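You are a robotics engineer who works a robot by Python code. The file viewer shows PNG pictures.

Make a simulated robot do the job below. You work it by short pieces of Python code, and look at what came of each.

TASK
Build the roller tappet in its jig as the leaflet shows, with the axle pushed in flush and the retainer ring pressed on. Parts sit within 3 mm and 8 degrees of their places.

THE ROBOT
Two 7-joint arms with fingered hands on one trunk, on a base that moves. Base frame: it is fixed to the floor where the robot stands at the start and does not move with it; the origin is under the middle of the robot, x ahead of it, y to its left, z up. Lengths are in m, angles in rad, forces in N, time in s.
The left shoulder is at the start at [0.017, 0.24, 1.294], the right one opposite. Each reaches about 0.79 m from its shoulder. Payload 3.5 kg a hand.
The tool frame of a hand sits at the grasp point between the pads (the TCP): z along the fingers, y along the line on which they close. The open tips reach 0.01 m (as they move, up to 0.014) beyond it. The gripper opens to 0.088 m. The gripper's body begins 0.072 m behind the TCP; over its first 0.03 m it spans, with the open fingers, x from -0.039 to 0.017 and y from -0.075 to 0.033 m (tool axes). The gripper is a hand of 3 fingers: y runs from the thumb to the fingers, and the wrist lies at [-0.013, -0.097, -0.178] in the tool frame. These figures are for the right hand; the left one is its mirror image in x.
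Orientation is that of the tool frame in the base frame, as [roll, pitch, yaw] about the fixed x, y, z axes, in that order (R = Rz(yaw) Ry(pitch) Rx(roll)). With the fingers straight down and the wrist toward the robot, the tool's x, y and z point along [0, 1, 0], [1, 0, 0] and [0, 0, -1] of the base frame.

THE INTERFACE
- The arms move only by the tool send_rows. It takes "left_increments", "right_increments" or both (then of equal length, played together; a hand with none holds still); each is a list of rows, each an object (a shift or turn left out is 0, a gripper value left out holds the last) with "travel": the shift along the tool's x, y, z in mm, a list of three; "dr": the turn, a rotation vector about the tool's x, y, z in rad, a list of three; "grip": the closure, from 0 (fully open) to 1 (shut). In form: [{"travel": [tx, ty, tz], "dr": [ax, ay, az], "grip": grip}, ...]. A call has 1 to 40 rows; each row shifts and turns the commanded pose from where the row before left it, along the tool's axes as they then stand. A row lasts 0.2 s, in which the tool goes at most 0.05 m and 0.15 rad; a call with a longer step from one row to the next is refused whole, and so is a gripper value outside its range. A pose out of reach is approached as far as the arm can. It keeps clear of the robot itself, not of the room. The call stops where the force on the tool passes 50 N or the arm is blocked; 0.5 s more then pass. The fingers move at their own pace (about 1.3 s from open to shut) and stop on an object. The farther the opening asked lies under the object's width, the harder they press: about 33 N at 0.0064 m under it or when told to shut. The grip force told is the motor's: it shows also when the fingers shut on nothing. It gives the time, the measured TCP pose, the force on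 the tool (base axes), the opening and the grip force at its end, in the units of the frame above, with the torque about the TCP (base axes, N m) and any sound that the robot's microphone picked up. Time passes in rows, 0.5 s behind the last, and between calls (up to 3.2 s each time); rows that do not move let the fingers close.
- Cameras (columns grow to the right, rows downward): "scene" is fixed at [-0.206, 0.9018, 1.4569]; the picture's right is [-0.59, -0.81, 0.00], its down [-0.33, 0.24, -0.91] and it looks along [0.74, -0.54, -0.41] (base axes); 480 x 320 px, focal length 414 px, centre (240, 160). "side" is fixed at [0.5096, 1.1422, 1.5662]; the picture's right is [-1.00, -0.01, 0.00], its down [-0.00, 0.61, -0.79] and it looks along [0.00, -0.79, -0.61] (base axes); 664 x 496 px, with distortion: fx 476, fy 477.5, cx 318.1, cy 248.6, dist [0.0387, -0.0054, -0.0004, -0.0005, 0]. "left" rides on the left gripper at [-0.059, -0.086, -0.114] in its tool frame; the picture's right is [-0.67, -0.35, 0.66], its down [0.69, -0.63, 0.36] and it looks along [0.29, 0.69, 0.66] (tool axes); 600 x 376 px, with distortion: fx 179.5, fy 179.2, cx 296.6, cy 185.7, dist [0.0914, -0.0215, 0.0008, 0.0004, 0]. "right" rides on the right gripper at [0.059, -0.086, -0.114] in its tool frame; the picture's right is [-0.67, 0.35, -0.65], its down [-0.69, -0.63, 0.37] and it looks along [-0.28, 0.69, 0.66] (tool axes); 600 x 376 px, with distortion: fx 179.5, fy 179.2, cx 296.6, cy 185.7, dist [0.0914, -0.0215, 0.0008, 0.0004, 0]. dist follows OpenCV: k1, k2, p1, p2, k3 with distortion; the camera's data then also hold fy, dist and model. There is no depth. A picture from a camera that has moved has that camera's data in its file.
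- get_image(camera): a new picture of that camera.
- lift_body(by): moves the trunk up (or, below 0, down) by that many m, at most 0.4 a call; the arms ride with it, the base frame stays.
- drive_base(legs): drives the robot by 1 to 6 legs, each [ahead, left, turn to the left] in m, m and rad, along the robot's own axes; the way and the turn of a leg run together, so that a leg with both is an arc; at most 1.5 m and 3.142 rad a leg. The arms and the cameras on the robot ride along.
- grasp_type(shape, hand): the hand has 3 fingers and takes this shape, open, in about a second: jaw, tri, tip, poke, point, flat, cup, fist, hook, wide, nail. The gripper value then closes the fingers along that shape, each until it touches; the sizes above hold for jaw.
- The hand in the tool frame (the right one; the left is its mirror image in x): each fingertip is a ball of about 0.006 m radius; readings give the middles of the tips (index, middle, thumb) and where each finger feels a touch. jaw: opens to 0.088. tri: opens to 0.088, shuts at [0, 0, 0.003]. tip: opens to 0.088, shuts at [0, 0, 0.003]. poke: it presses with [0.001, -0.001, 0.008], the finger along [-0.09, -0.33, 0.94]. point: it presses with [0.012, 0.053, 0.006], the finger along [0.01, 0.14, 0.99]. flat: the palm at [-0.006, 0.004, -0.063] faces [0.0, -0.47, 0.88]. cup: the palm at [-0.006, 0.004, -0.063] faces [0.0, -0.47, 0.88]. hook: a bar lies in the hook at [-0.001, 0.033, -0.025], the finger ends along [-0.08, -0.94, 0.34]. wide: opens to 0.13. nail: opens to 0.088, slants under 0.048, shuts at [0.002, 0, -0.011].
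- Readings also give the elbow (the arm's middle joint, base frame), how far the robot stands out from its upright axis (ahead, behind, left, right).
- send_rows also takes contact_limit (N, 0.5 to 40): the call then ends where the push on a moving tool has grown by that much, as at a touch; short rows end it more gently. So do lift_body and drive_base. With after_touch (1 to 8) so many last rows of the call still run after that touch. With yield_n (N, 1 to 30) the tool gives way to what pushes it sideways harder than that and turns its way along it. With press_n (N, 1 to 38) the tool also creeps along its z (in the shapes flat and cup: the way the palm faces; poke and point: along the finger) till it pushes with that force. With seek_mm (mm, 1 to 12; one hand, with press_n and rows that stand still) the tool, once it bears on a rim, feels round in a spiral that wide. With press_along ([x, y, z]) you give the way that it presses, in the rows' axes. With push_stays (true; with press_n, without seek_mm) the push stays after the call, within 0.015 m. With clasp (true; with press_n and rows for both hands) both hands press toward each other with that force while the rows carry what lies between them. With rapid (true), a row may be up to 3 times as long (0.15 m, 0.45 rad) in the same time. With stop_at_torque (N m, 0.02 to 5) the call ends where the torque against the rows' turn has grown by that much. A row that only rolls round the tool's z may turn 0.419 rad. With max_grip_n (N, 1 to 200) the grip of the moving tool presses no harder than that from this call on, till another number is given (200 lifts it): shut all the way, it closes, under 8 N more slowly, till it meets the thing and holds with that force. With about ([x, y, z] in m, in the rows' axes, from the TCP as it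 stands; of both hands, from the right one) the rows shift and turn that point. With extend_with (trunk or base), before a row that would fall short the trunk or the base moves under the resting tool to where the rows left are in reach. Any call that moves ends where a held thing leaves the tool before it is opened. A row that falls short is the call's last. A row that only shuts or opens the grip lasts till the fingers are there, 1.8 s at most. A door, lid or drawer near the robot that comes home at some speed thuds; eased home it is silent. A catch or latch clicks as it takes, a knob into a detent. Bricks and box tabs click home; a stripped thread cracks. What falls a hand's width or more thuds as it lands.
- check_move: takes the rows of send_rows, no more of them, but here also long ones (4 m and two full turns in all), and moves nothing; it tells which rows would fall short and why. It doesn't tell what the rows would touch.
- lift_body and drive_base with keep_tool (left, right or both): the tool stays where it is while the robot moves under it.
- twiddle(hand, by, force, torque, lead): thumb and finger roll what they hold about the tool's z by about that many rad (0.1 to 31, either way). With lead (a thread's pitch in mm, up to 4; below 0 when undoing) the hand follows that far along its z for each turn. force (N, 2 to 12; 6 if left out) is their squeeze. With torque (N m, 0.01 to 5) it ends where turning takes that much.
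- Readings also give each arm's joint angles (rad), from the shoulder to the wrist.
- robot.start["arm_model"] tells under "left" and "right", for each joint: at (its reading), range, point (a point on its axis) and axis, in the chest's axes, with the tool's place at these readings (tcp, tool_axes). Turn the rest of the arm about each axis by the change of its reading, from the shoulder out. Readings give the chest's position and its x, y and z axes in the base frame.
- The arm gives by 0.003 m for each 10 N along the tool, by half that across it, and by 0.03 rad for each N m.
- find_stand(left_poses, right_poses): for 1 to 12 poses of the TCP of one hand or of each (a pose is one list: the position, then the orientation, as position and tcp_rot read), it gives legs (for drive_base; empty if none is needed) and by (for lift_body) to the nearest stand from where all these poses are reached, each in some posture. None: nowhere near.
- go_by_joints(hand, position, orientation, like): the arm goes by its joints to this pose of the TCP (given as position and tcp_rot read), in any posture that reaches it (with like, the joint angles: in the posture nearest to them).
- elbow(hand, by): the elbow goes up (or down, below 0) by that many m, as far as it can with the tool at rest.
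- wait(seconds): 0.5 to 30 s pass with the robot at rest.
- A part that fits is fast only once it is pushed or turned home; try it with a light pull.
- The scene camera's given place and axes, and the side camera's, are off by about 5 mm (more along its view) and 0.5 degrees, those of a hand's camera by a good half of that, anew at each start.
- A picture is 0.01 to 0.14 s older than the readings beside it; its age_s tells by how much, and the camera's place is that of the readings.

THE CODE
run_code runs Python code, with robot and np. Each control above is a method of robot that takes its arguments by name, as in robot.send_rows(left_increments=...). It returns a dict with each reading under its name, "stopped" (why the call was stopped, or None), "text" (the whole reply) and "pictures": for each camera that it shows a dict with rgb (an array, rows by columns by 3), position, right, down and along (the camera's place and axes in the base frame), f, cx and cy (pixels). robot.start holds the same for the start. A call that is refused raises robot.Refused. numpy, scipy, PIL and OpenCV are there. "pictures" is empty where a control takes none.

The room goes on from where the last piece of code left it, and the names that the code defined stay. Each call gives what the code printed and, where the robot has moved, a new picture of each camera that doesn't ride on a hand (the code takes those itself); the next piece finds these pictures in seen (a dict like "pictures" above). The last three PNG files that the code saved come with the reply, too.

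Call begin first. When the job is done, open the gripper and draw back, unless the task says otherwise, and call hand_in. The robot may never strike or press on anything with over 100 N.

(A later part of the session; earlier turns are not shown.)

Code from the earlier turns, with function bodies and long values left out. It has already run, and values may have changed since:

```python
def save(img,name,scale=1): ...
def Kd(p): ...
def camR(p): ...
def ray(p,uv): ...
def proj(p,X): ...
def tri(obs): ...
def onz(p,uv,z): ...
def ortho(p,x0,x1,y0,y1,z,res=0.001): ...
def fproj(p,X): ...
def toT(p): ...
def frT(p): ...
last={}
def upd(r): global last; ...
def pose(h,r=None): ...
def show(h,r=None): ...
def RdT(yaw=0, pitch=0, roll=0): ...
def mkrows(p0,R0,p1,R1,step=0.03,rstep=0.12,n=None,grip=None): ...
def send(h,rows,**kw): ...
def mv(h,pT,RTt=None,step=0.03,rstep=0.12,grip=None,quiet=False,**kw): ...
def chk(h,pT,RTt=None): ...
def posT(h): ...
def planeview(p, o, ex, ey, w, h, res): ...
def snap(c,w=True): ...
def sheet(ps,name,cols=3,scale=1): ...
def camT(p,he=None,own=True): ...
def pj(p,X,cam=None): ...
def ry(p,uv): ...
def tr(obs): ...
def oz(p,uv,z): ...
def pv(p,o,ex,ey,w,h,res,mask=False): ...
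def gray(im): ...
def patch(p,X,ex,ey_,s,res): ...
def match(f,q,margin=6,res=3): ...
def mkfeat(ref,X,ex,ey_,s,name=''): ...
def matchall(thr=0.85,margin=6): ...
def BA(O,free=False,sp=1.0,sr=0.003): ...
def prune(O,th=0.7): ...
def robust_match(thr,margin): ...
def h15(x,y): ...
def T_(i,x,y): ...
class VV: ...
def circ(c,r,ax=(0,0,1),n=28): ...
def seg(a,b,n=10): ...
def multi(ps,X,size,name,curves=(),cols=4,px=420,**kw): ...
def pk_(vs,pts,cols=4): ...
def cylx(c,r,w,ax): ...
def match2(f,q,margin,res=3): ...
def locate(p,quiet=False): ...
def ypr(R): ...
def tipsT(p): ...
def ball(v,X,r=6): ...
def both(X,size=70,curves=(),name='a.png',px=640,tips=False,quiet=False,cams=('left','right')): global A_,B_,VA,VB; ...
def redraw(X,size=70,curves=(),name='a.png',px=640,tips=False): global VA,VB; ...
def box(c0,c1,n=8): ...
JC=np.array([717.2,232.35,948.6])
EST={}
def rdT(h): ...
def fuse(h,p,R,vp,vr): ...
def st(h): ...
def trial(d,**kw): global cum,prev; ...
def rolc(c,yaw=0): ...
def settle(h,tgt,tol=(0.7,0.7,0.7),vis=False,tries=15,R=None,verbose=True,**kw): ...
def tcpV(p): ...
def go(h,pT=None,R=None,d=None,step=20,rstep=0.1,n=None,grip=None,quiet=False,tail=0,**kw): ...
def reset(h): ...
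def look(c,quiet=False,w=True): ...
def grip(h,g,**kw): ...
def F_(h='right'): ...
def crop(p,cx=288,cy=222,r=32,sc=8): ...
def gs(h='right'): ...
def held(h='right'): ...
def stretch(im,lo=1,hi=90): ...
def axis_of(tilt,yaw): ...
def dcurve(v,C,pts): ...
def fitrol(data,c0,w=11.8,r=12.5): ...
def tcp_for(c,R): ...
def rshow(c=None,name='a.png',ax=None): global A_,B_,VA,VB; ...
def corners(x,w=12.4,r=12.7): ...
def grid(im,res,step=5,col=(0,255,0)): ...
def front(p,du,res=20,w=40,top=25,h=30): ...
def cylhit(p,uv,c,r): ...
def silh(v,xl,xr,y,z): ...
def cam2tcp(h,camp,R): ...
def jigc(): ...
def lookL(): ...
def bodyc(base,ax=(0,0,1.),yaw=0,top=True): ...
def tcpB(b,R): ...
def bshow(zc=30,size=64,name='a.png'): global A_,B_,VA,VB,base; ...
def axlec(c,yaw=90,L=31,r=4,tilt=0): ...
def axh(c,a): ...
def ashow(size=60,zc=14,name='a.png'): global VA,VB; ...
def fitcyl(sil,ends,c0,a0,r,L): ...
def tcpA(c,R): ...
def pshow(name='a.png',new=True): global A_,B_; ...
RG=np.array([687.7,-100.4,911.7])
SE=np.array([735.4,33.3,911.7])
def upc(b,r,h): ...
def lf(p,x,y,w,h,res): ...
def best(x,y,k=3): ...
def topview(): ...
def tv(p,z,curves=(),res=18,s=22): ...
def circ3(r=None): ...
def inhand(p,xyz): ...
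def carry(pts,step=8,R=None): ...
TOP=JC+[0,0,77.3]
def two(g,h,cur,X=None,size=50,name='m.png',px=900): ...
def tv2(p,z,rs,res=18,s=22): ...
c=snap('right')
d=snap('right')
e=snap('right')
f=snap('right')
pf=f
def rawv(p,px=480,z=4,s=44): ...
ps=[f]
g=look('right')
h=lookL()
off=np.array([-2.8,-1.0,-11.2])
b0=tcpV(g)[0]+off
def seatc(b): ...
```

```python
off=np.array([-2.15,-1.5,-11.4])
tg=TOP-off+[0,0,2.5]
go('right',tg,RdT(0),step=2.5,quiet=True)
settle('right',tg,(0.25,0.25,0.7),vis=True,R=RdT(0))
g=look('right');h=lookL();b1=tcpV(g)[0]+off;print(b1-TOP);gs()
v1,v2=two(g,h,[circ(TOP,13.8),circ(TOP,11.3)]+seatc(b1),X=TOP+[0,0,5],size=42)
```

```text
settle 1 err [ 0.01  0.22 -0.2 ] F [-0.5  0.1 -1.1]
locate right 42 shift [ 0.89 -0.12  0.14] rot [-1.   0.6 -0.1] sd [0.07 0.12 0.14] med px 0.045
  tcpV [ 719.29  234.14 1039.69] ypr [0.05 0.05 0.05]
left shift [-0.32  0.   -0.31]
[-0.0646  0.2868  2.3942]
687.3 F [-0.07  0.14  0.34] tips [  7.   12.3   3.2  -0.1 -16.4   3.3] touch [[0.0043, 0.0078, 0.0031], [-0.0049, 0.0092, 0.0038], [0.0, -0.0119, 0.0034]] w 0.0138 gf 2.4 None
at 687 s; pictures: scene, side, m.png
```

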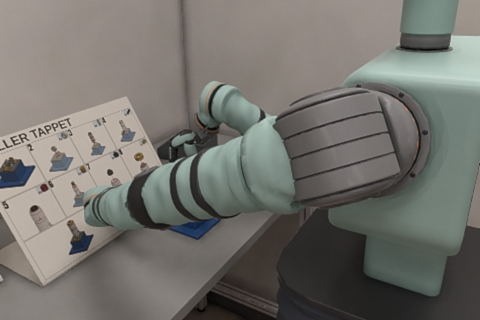

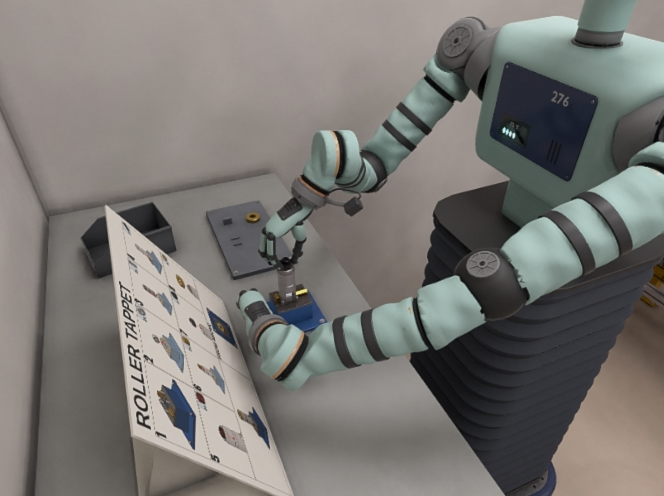

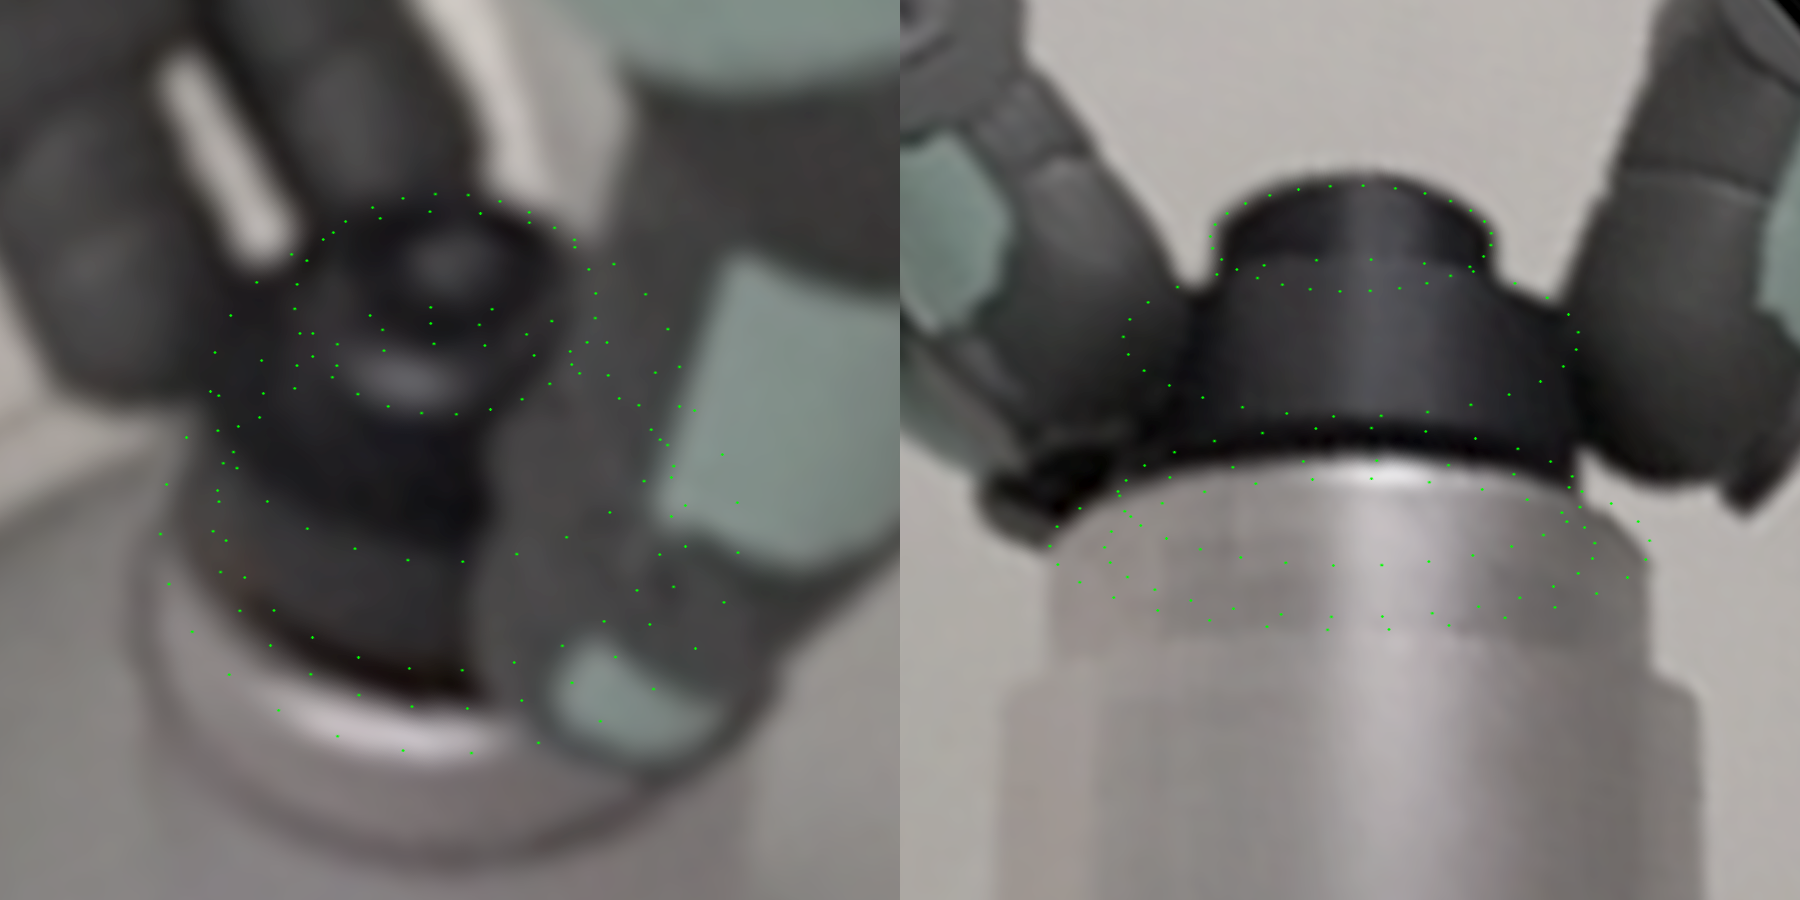

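```python
tg=TOP-off+[0,0.0,0.8]
go('right',tg,RdT(0),step=0.8,quiet=True,tail=1)
settle('right',tg,(0.2,0.2,0.4),vis=True,R=RdT(0),tries=25)
send('right',[{},{},{}]);gs()
g=look('right');h=lookL();b1=tcpV(g)[0]+off;print(b1-TOP)
v1,v2=two(g,h,[circ(TOP,13.8)]+seatc(b1)[1:],X=TOP+[0,0,5],size=42)
```

```text
settle 4 err [-0.15 -0.04  0.2 ] F [-0.   0.8 -0.8]
690.7 F [-0.05  0.15 -0.2 ] tips [  7.   12.3   3.2  -0.1 -16.4   3.3] touch [[0.0045, 0.0079, 0.0033], [-0.0054, 0.0096, 0.0035], [-0.0007, -0.0127, 0.0026]] w 0.0138 gf 2.6 None
locate right 40 shift [1.45 0.32 0.5 ] rot [-0.8  0.4  0. ] sd [0.07 0.12 0.15] med px 0.035
  tcpV [ 719.53  233.28 1037.72] ypr [ 0.06 -0.12 -0.35]
left shift [-0.33  0.   -0.3 ]
[ 0.1849 -0.5682  0.4183]
at 691 s; pictures: scene, side, m.png
```

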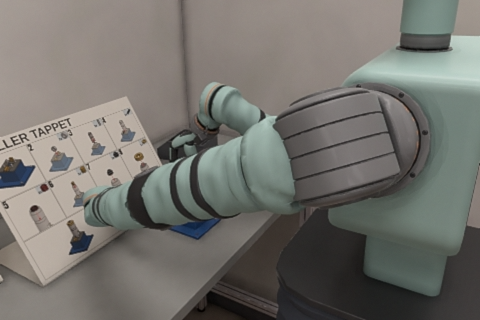

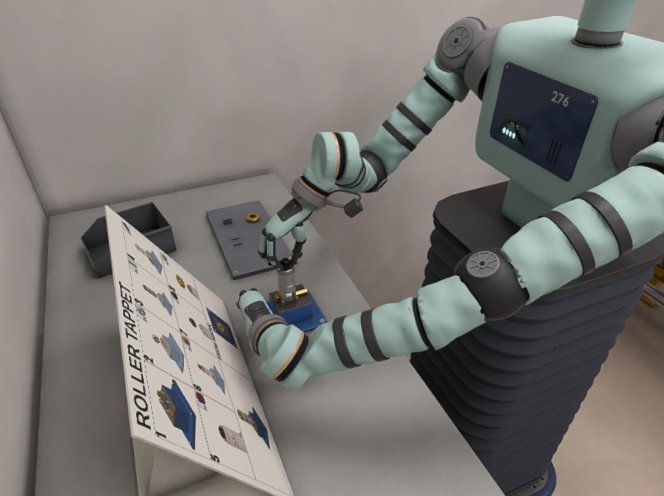

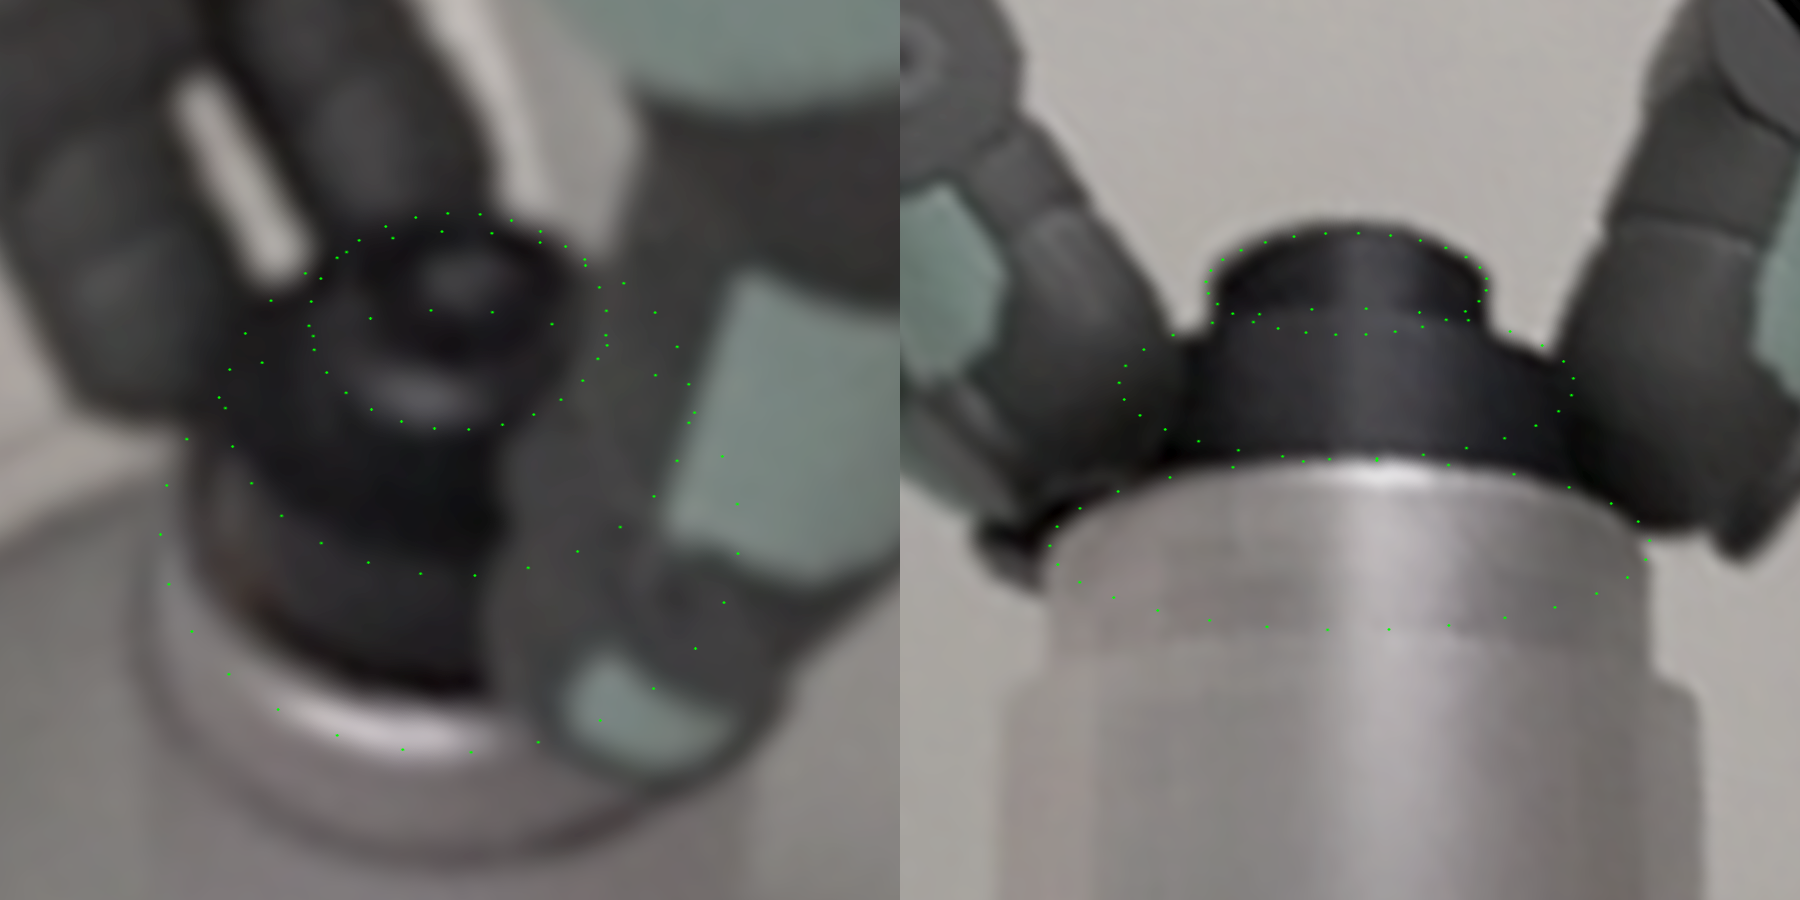

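```python
def settle2(tgt,tol,tries=20,R=None):
    R=RdT(0) if R is None else R
    for i in range(tries):
        p=look('right',True,True);e=tcpV(p)[0]-tgt
        if np.all(np.abs(e)<=tol): break
        t=np.array(tgt,float)
        if np.linalg.norm(t-EST['right'][0])<0.6: t=EST['right'][0]-0.65*e/np.linalg.norm(e)
        r=go('right',t,R,quiet=True,tail=1)
        if r['stopped']: print(r['stopped']);break
    print('settle2',i,e.round(2),F_());return p,e,np.all(np.abs(e)<=tol)
tg=TOP-off+[0,0.0,0.5]
p,e,ok=settle2(tg,np.array([0.25,0.25,0.4]))
gs()
if ok:
    r=grip('right',0.70)
g=look('right');h=lookL();gs()
v1,v2=two(g,h,[circ(TOP,13.8)],X=TOP+[0,0,5],size=42)
```

```text
settle2 2 [-0.16 -0.11 -0.26] [-0.09  0.2  -0.1 ]
693.7 F [-0.09  0.2  -0.1 ] tips [  7.   12.3   3.2  -0.1 -16.4   3.3] touch [[0.0045, 0.008, 0.0028], [-0.006, 0.0095, 0.004], [-0.001, -0.0116, 0.0039]] w 0.0138 gf 3.5 None
right est [ 719.3  233.8 1037.8] [ 0.01 -0.02 -0.07] read [ 718.5  233.9 1038.7] F [ 0.  -0.4  0.3] w 0.024 gf 0.1 stop None
[('right_fingertips', [[0.0082, 0.0187, 0.0039], [-0.0062, 0.0186, 0.0034], [0.0004, -0.0204, 0.0032]])] []
locate right 39 shift [-0.9   0.56 -0.85] rot [0.4 0.4 0.5] sd [0.07 0.12 0.15] med px 0.036
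  tcpV [ 719.23  233.66 1037.44] ypr [ 0.06 -0.11 -0.35]
left shift [-0.32  0.   -0.31]
695.4 F [-0.07 -0.16 -0.17] tips [  8.2  18.7   3.9   0.4 -20.4   3.2] touch None w 0.0245 gf 0.1 None
at 695 s; pictures: scene, side, m.png
```

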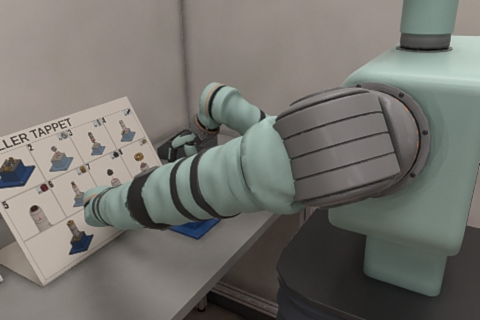

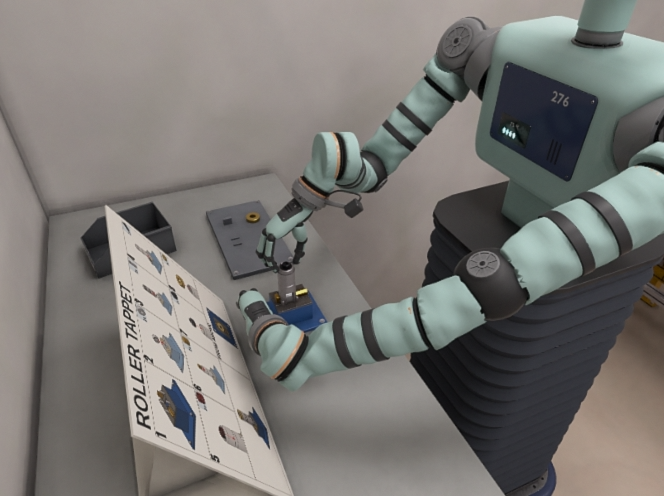

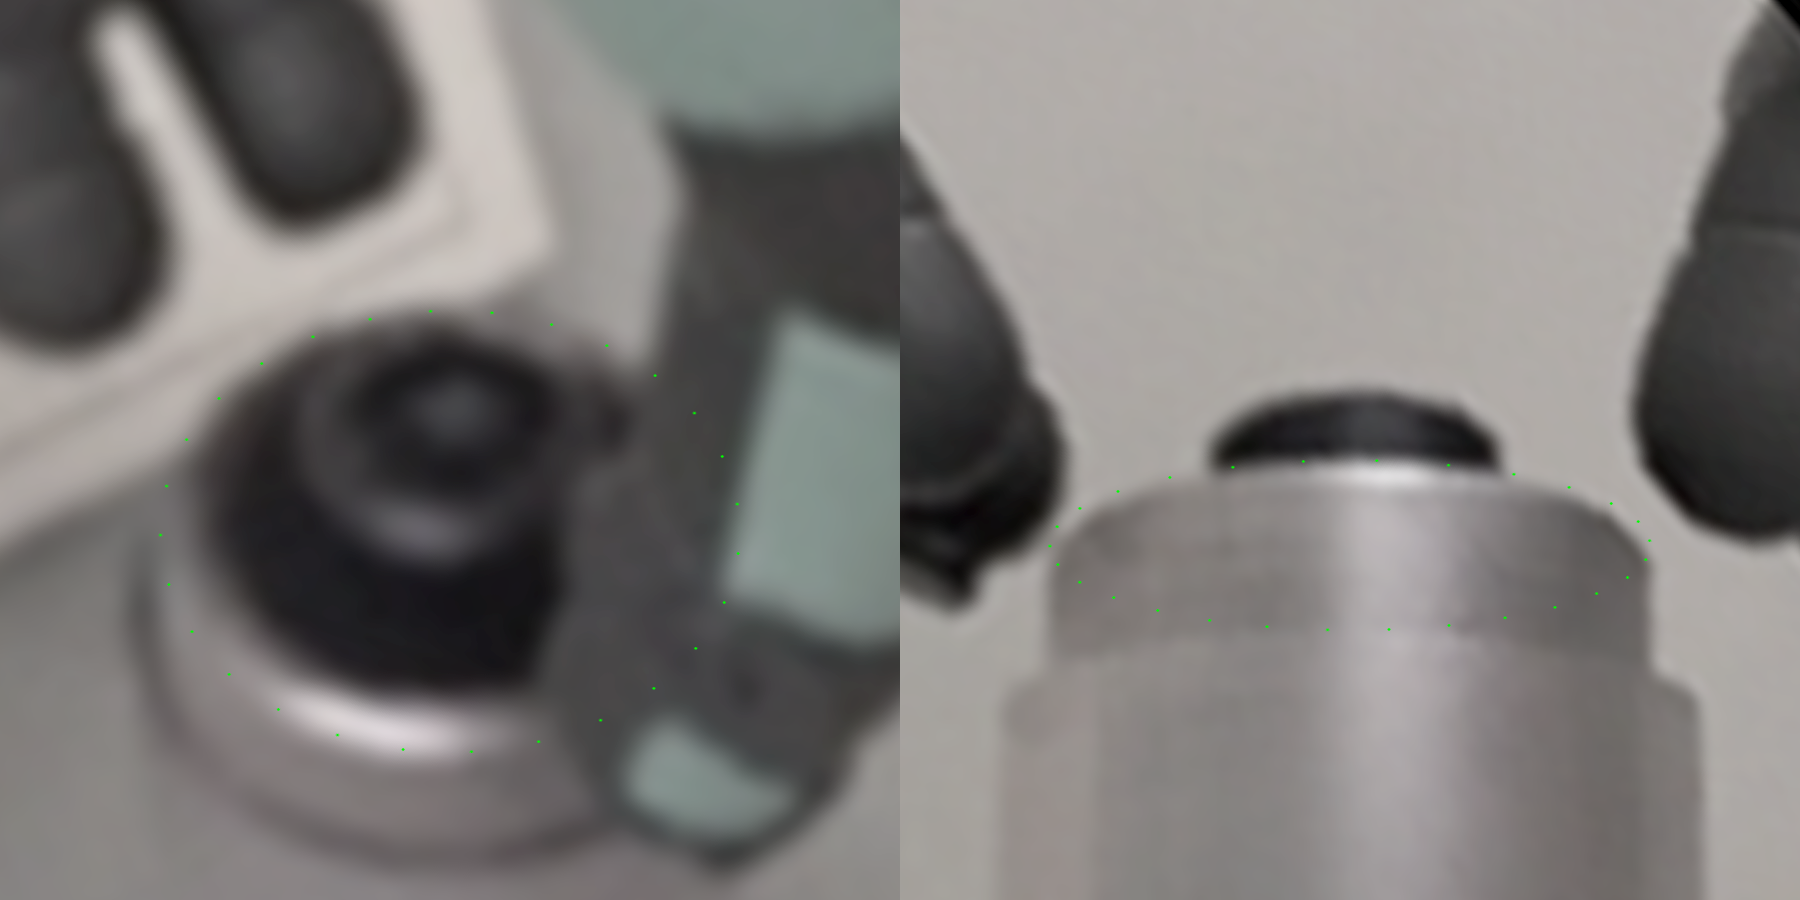

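```python
go('right',d=[0,0,24],step=8,quiet=True)
p7=topview()
sheet([tv2(p7,82.5,[6.7]),tv2(p7,77.3,[11.25,13.8])],'m2.png',2)
go('right',[770,130,1050],RdT(0),grip=0.47,quiet=True)
go('right',[720,0,1010],RdT(0),quiet=True)
tg=RG+[1.5,1.0,0]
go('right',[tg[0],tg[1],975],RdT(0),step=12)
a=snap('right')
go('right',[tg[0],tg[1],940],RdT(0),step=8,contact_limit=3)
b=snap('right');print(tipsT(b)-RG)
cs=upc(RG,16.6,9.5)+[circ(RG+[0,0,9.5],7.3)]
vs=multi([a,b],RG+[0,0,7],70,'m.png',cs,cols=2,px=800)
```

```text
locate right 37 shift [-0.2  -0.05 -0.12] rot [1.4 1.1 0.3] sd [0.07 0.07 0.1 ] med px 0.033
  tcpV [ 803.77  171.99 1029.38] ypr [ 0.05 -0.26  0.36]
[ -4.3951  -0.2511 197.4988]
right est [689.3 -99.2 975.1] [-0.02  0.    0.02] read [689.6 -98.6 975.3] F [ 0.5 -0.1  1.2] w 0.0446 gf 0.0 stop None
right est [688.9 -99.5 940. ] [-0.02  0.    0.01] read [ 687.7 -100.   939.9] F [-0.3  0.  -0.2] w 0.0446 gf 0.0 stop None
[[ 28.3937   6.6228  25.9227]
 [ 28.5861  -8.4754  24.5817]
 [-30.7592  -0.7628  26.2737]]
at 710 s; pictures: scene, side, m2.png, m.png
```

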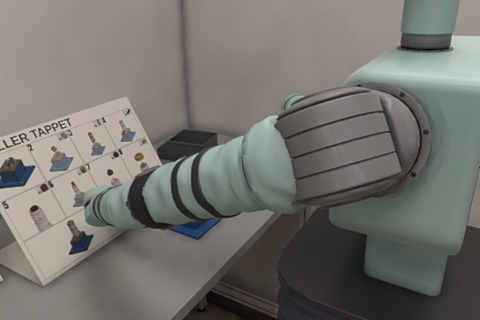

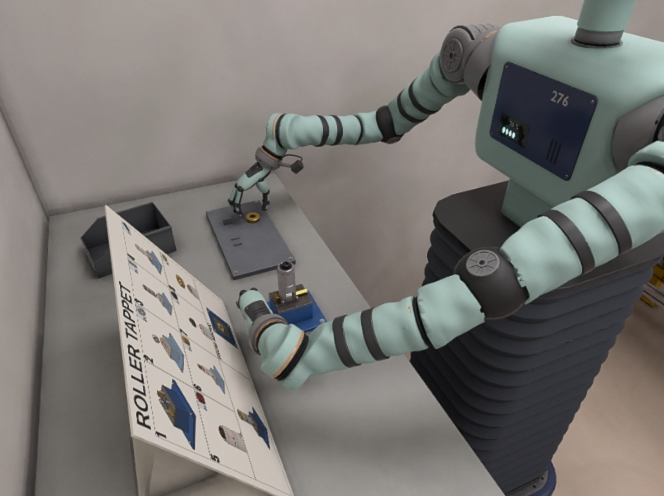

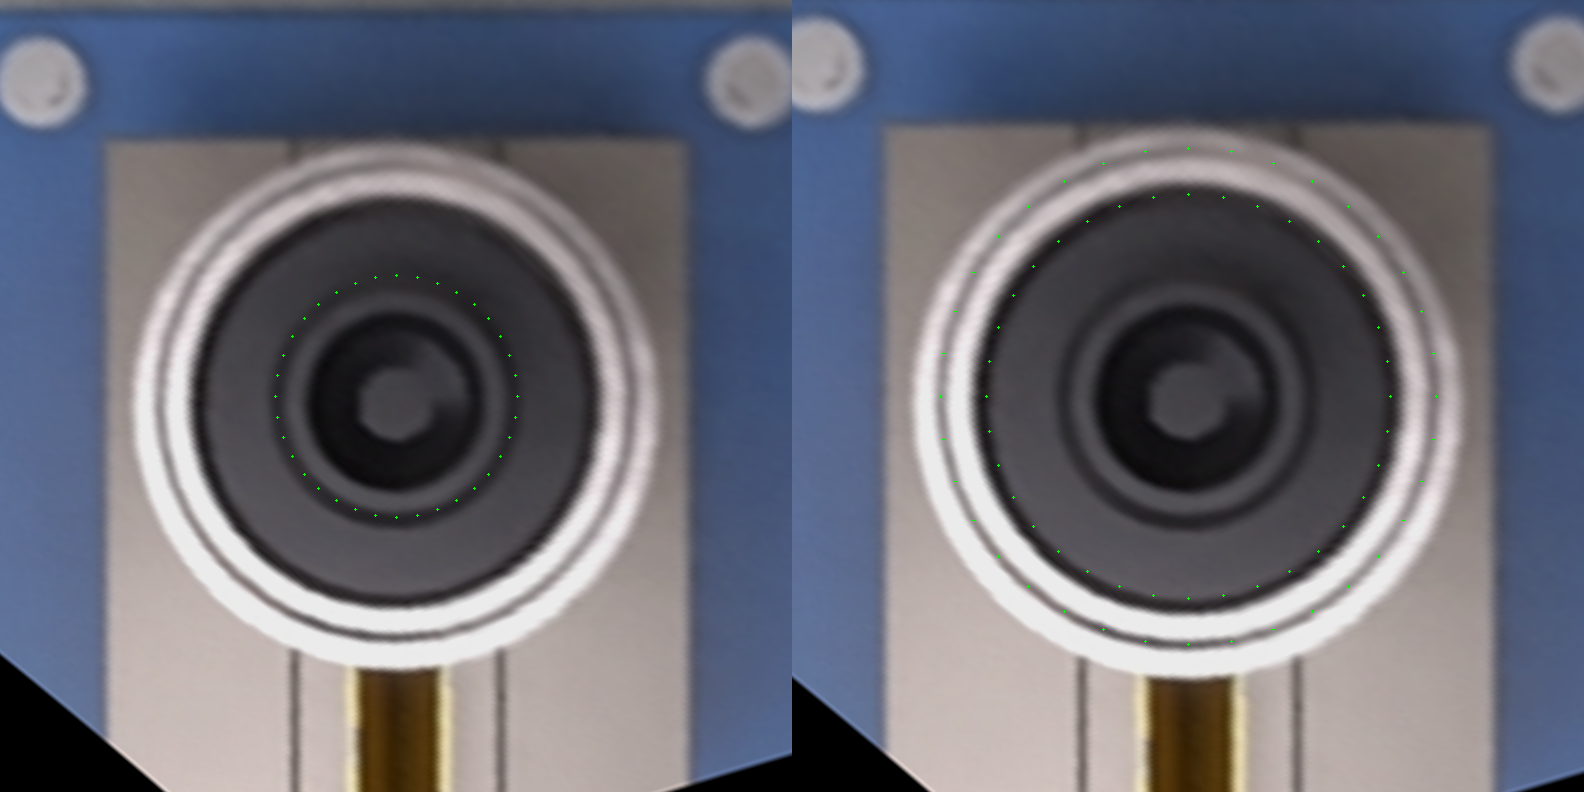

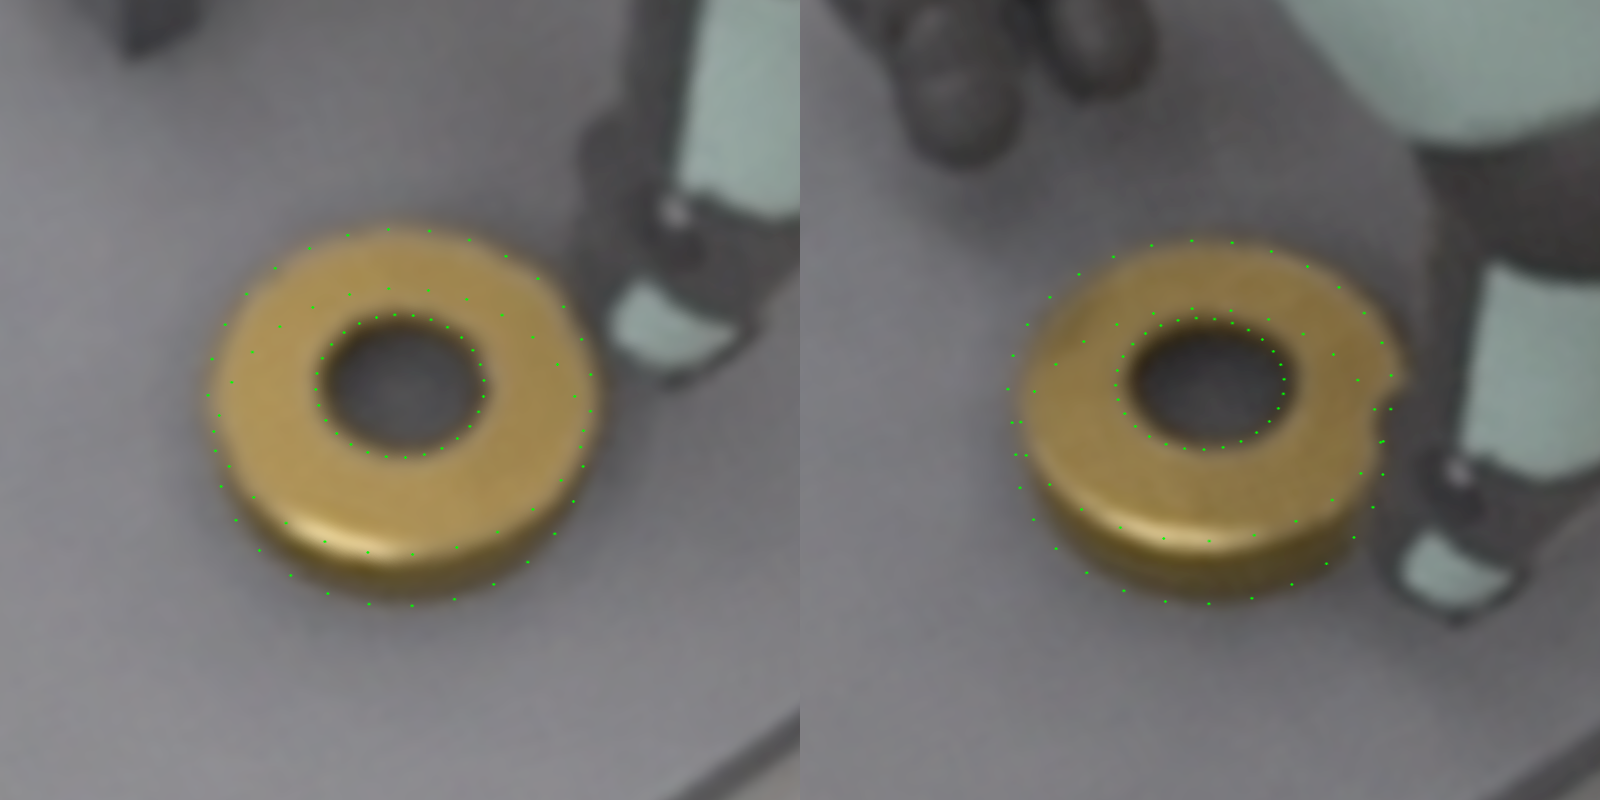

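```python
tg=RG+[1.2,0.5,0]
go('right',[tg[0],tg[1],925],RdT(0),step=4,contact_limit=3,grip=0.52)
for z in np.arange(923.6,918.5,-0.7):
    r=go('right',[tg[0],tg[1],z],RdT(0),step=1,quiet=True,tail=3)
    print(z.round(1),rdT('right')[0].round(1),F_(),last.get('right_touch'))
    if last.get('right_touch') is not None or F_()[2]>1: break
c=snap('right');print(tipsT(c)-RG)
grip('right',1.0,max_grip_n=5)
send('right',[{},{},{},{},{}]);gs()
d=snap('right');print(tipsT(d)-RG,circ3())
go('right',d=[0,0,5],step=1.7);gs()
e=snap('right');upd(robot.wait(seconds=6));gs();f=snap('right');print(circ3())
pf=f
sheet([grid(rawv(p,s=56).im.copy(),480/56,4) for p in (c,d,e,f)],'m.png',4)
```

```text
right est [688.8 -99.9 925. ] [-0.02  0.    0.02] read [688.6 -99.8 924.7] F [-0.3  1.   0.3] w 0.0431 gf 0.0 stop None
923.6 [ 688.9 -100.3  923.5] [ 0.09 -0.06 -0.29] None
922.9 [ 688.9 -100.3  923.5] [-0.22 -0.06  0.  ] None
922.2 [ 689.3 -101.   921.2] [-0.04 -0.15 -0.29] None
921.5 [ 689.3 -100.6  920.9] [-0.09  0.3  -0.11] None
920.8 [ 689.  -101.   920.8] [0.23 0.42 2.04] [[0.0111, 0.0298, 0.0104], [-0.0104, 0.0261, 0.0102], [0.0029, -0.0319, 0.01]]
[[ 28.1776   5.8555   8.5834]
 [ 28.8205  -8.2472   8.5843]
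 [-26.9541  -1.5214   9.0432]]
right est [ 688.9 -100.   920.8] [-0. -0.  0.] read [ 689.1 -101.2  921.2] F [0.3 0.6 3.1] w 0.0285 gf 4.4 stop None
[('right_fingertips', [[0.0082, 0.019, 0.0038], [-0.0078, 0.02, 0.0049], [-0.0001, -0.0228, 0.0024]]), ('right_touch', [[0.0085, 0.0177, 0.0083], [-0.0095, 0.0173, 0.0082], [-0.0007, -0.0178, 0.0028]])] []
718.3 F [-0.35 -0.1   2.78] tips [  7.9  19.4   3.4  -0.2 -22.7   2.8] touch [[0.007, 0.0148, 0.0033], [-0.0073, 0.0163, 0.0047], [0.0008, -0.0205, 0.0049]] w 0.028 gf 4.1 None
[[ 19.628    7.2817   5.4752]
 [ 19.5823  -7.3184   6.2728]
 [-22.4967  -0.6819   6.1604]] (array([-3.29, -2.09, 18.92]), array([2.4, 4.3, 5.3]))
right est [688.8 -99.9 925.8] [-0.01 -0.   -0.  ] read [688.2 -99.2 926. ] F [ 1.4  0.4 -0.1] w 0.0279 gf 4.6 stop None
719.7 F [ 1.36  0.4  -0.1 ] tips [  7.9  19.4   3.4  -0.2 -22.7   2.8] touch [[0.0058, 0.0146, 0.0028], [-0.0053, 0.0152, 0.0032], [-0.0001, -0.0166, 0.0037]] w 0.0279 gf 4.6 None
726.2 F [-0.   -0.03 -0.23] tips [  7.3  19.5   3.4  -0.2 -22.7   2.8] touch [[0.0065, 0.0148, 0.0043], [-0.0059, 0.0147, 0.0034], [-0.0001, -0.0167, 0.0024]] w 0.0269 gf 4.6 None
(array([-1.84, -0.63, 16.6 ]), array([3. , 2.7, 1.2]))
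at 727 s; pictures: scene, side, m.png
```

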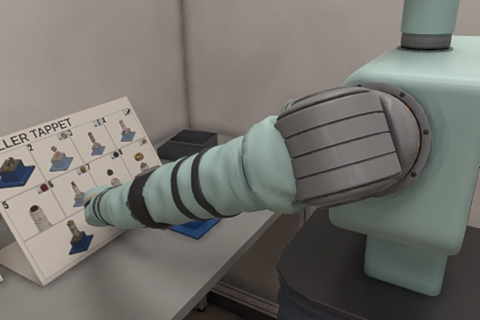

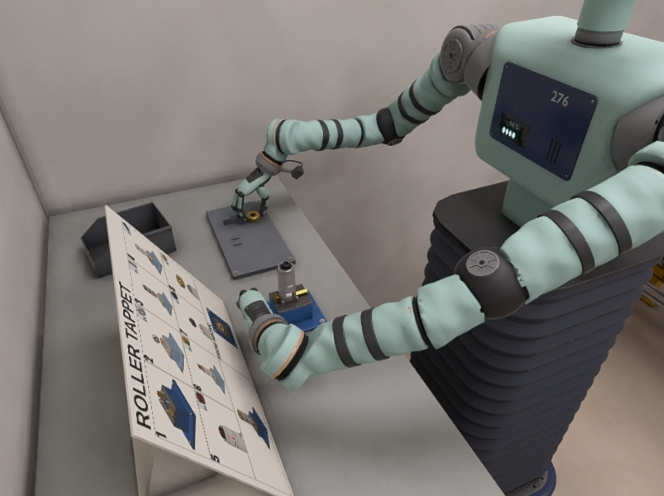

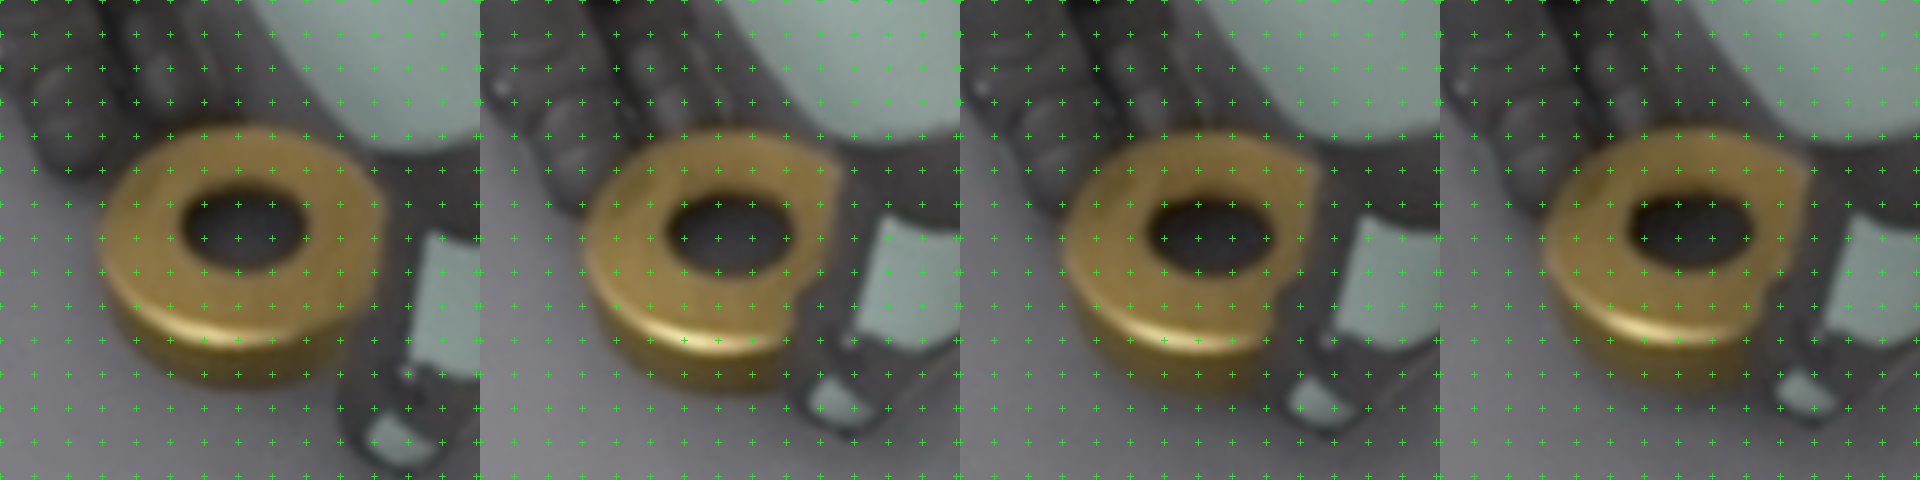

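```python
upd(robot.wait(seconds=4));f2=snap('right');gs()
ok=carry([[690,-95,936],[700,20,936],[712,125,940],[714,165,1000],[717,185,1052],[JC[0]+1.5,JC[1]+1.0,1052]],step=6.5)
g=look('right');h=lookL();print(circ3())
off=np.array([-1.5,-1.0,-10.5])
b0=tcpV(g)[0]+off;print(b0-TOP)
def ringc(b): return [circ(b,16.6),circ(b+[0,0,9.5],16.6),circ(b+[0,0,9.5],7.3)]
v1,v2=two(g,h,[circ(TOP,13.8)]+ringc(b0),X=TOP+[0,0,12],size=60)
sheet([grid(rawv(p,s=56).im.copy(),480/56,4) for p in (f,f2,g)],'m2.png',3)
```

```text
731.2 F [-0.3  -0.09 -0.48] tips [  8.   18.4   3.4  -0.2 -21.4   2. ] touch [[0.0052, 0.015, 0.0039], [-0.0057, 0.0156, 0.0034], [-0.0005, -0.0169, 0.0013]] w 0.0287 gf 4.8 None
747.5 F [ 0.16  0.37 -0.1 ] tips [  8.   18.4   3.4   0.7 -22.    1.9] touch [[0.0057, 0.0144, 0.0024], [-0.0061, 0.0148, 0.0027], [-0.0006, -0.0175, 0.0025]] w 0.0296 gf 5.0 None
locate right 44 shift [0.71 0.62 0.03] rot [-0.5  0.5  1. ] sd [0.08 0.12 0.14] med px 0.04
  tcpV [ 720.24  233.75 1051.24] ypr [-0.1  -0.05 -0.02]
left shift [-0.32  0.   -0.28]
(array([ 0.17, -0.47, 16.45]), array([3.3, 3.1, 1.9]))
[ 1.5443  0.4021 14.8405]
at 748 s; pictures: scene, side, m.png, m2.png
```

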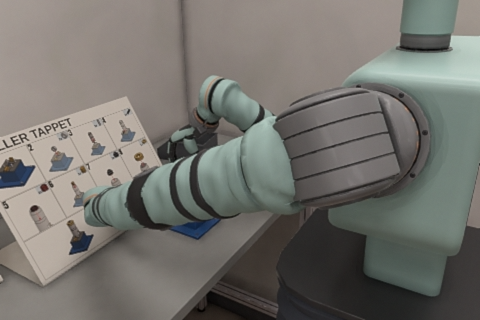

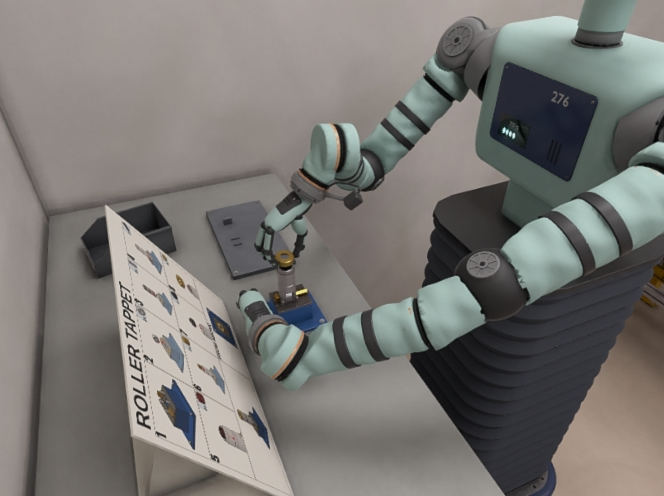

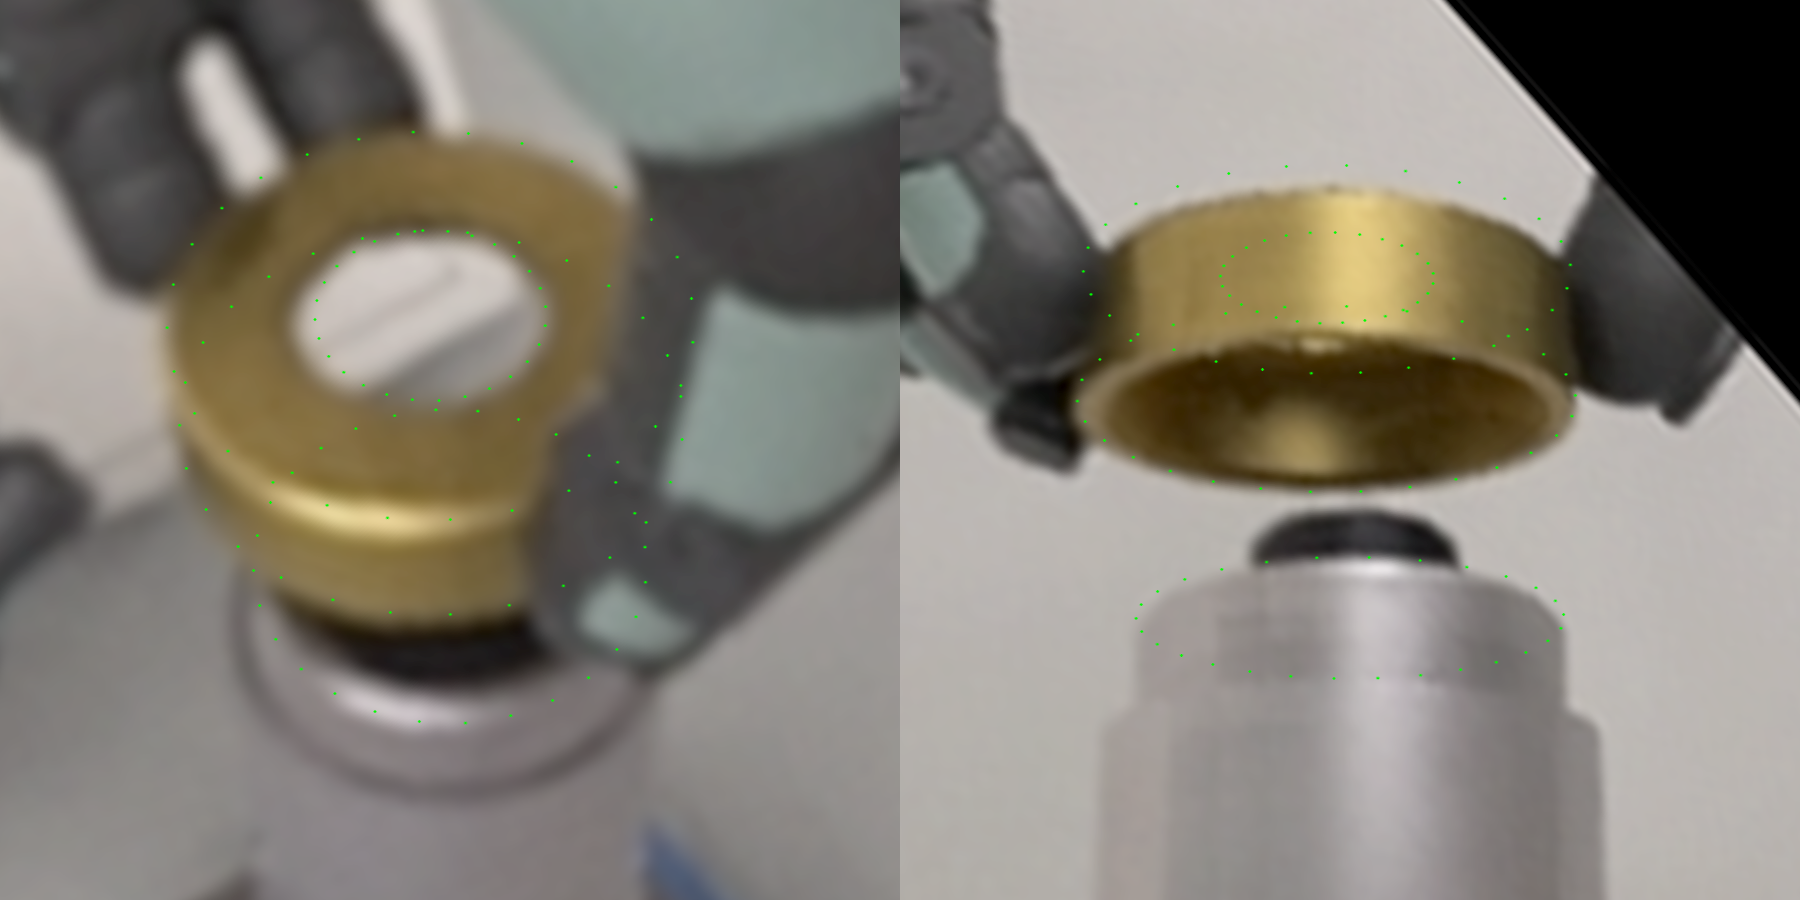

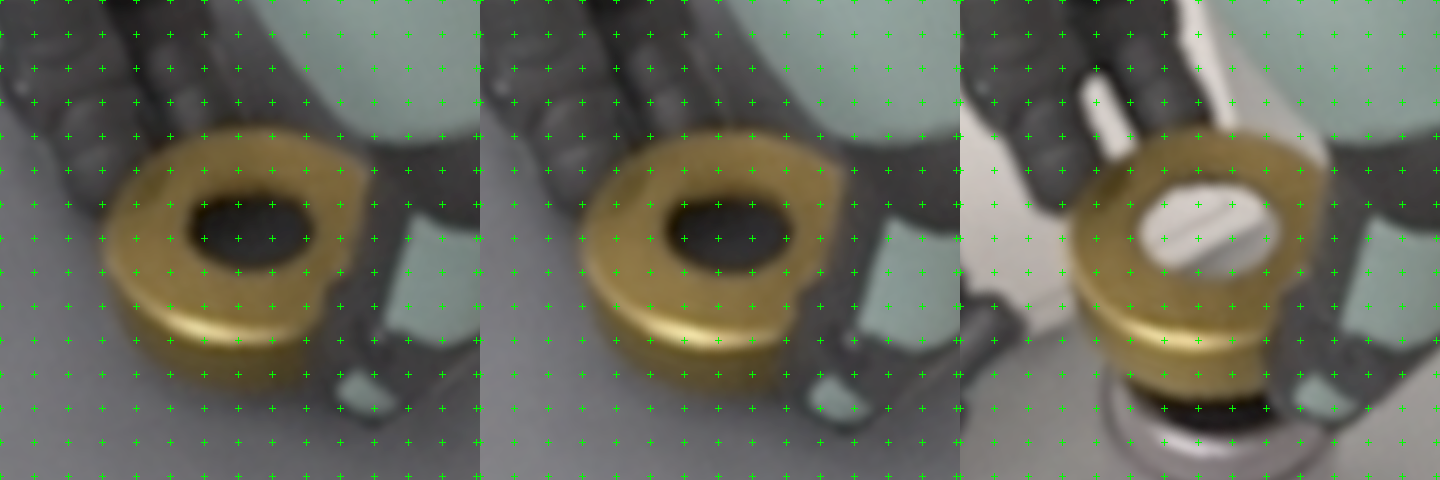

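```python
off=np.array([-1.4,-0.4,-10.6])
tg=TOP-off+[0,0,9]
go('right',tg,RdT(0),step=3,quiet=True)
tg=TOP-off+[0,0,2.5]
go('right',tg,RdT(0),step=2,quiet=True,contact_limit=3)
p,e,ok=settle2(tg,np.array([0.25,0.25,0.7]))
g=look('right');h=lookL();b1=tcpV(g)[0]+off;print(b1-TOP);gs()
def ringc(b): return [circ(b,16.6),circ(b+[0,0,8.8],16.6),circ(b+[0,0,8.8],7.5)]
v1,v2=two(g,h,[circ(TOP-[0,0,6.9],16.0)]+ringc(b1),X=TOP+[0,0,5],size=50)
```

```text
settle2 19 [ 0.26  0.37 -0.27] [ 0.3   0.96 -0.2 ]
locate right 41 shift [-0.22 -0.47  0.1 ] rot [-1.5  0.1 -0.1] sd [0.07 0.12 0.15] med px 0.042
  tcpV [ 718.32  231.86 1038.94] ypr [ 0.04 -0.06 -0.12]
left shift [-0.33  0.   -0.3 ]
[-0.2828 -0.8885  2.4393]
771.7 F [-0.51 -0.11 -0.39] tips [  8.5  18.6   2.8   0.3 -21.9   2.3] touch [[0.0062, 0.0147, 0.0036], [-0.0058, 0.0147, 0.0031], [-0.0008, -0.0172, 0.0024]] w 0.0286 gf 4.9 None
at 772 s; pictures: scene, side, m.png
```

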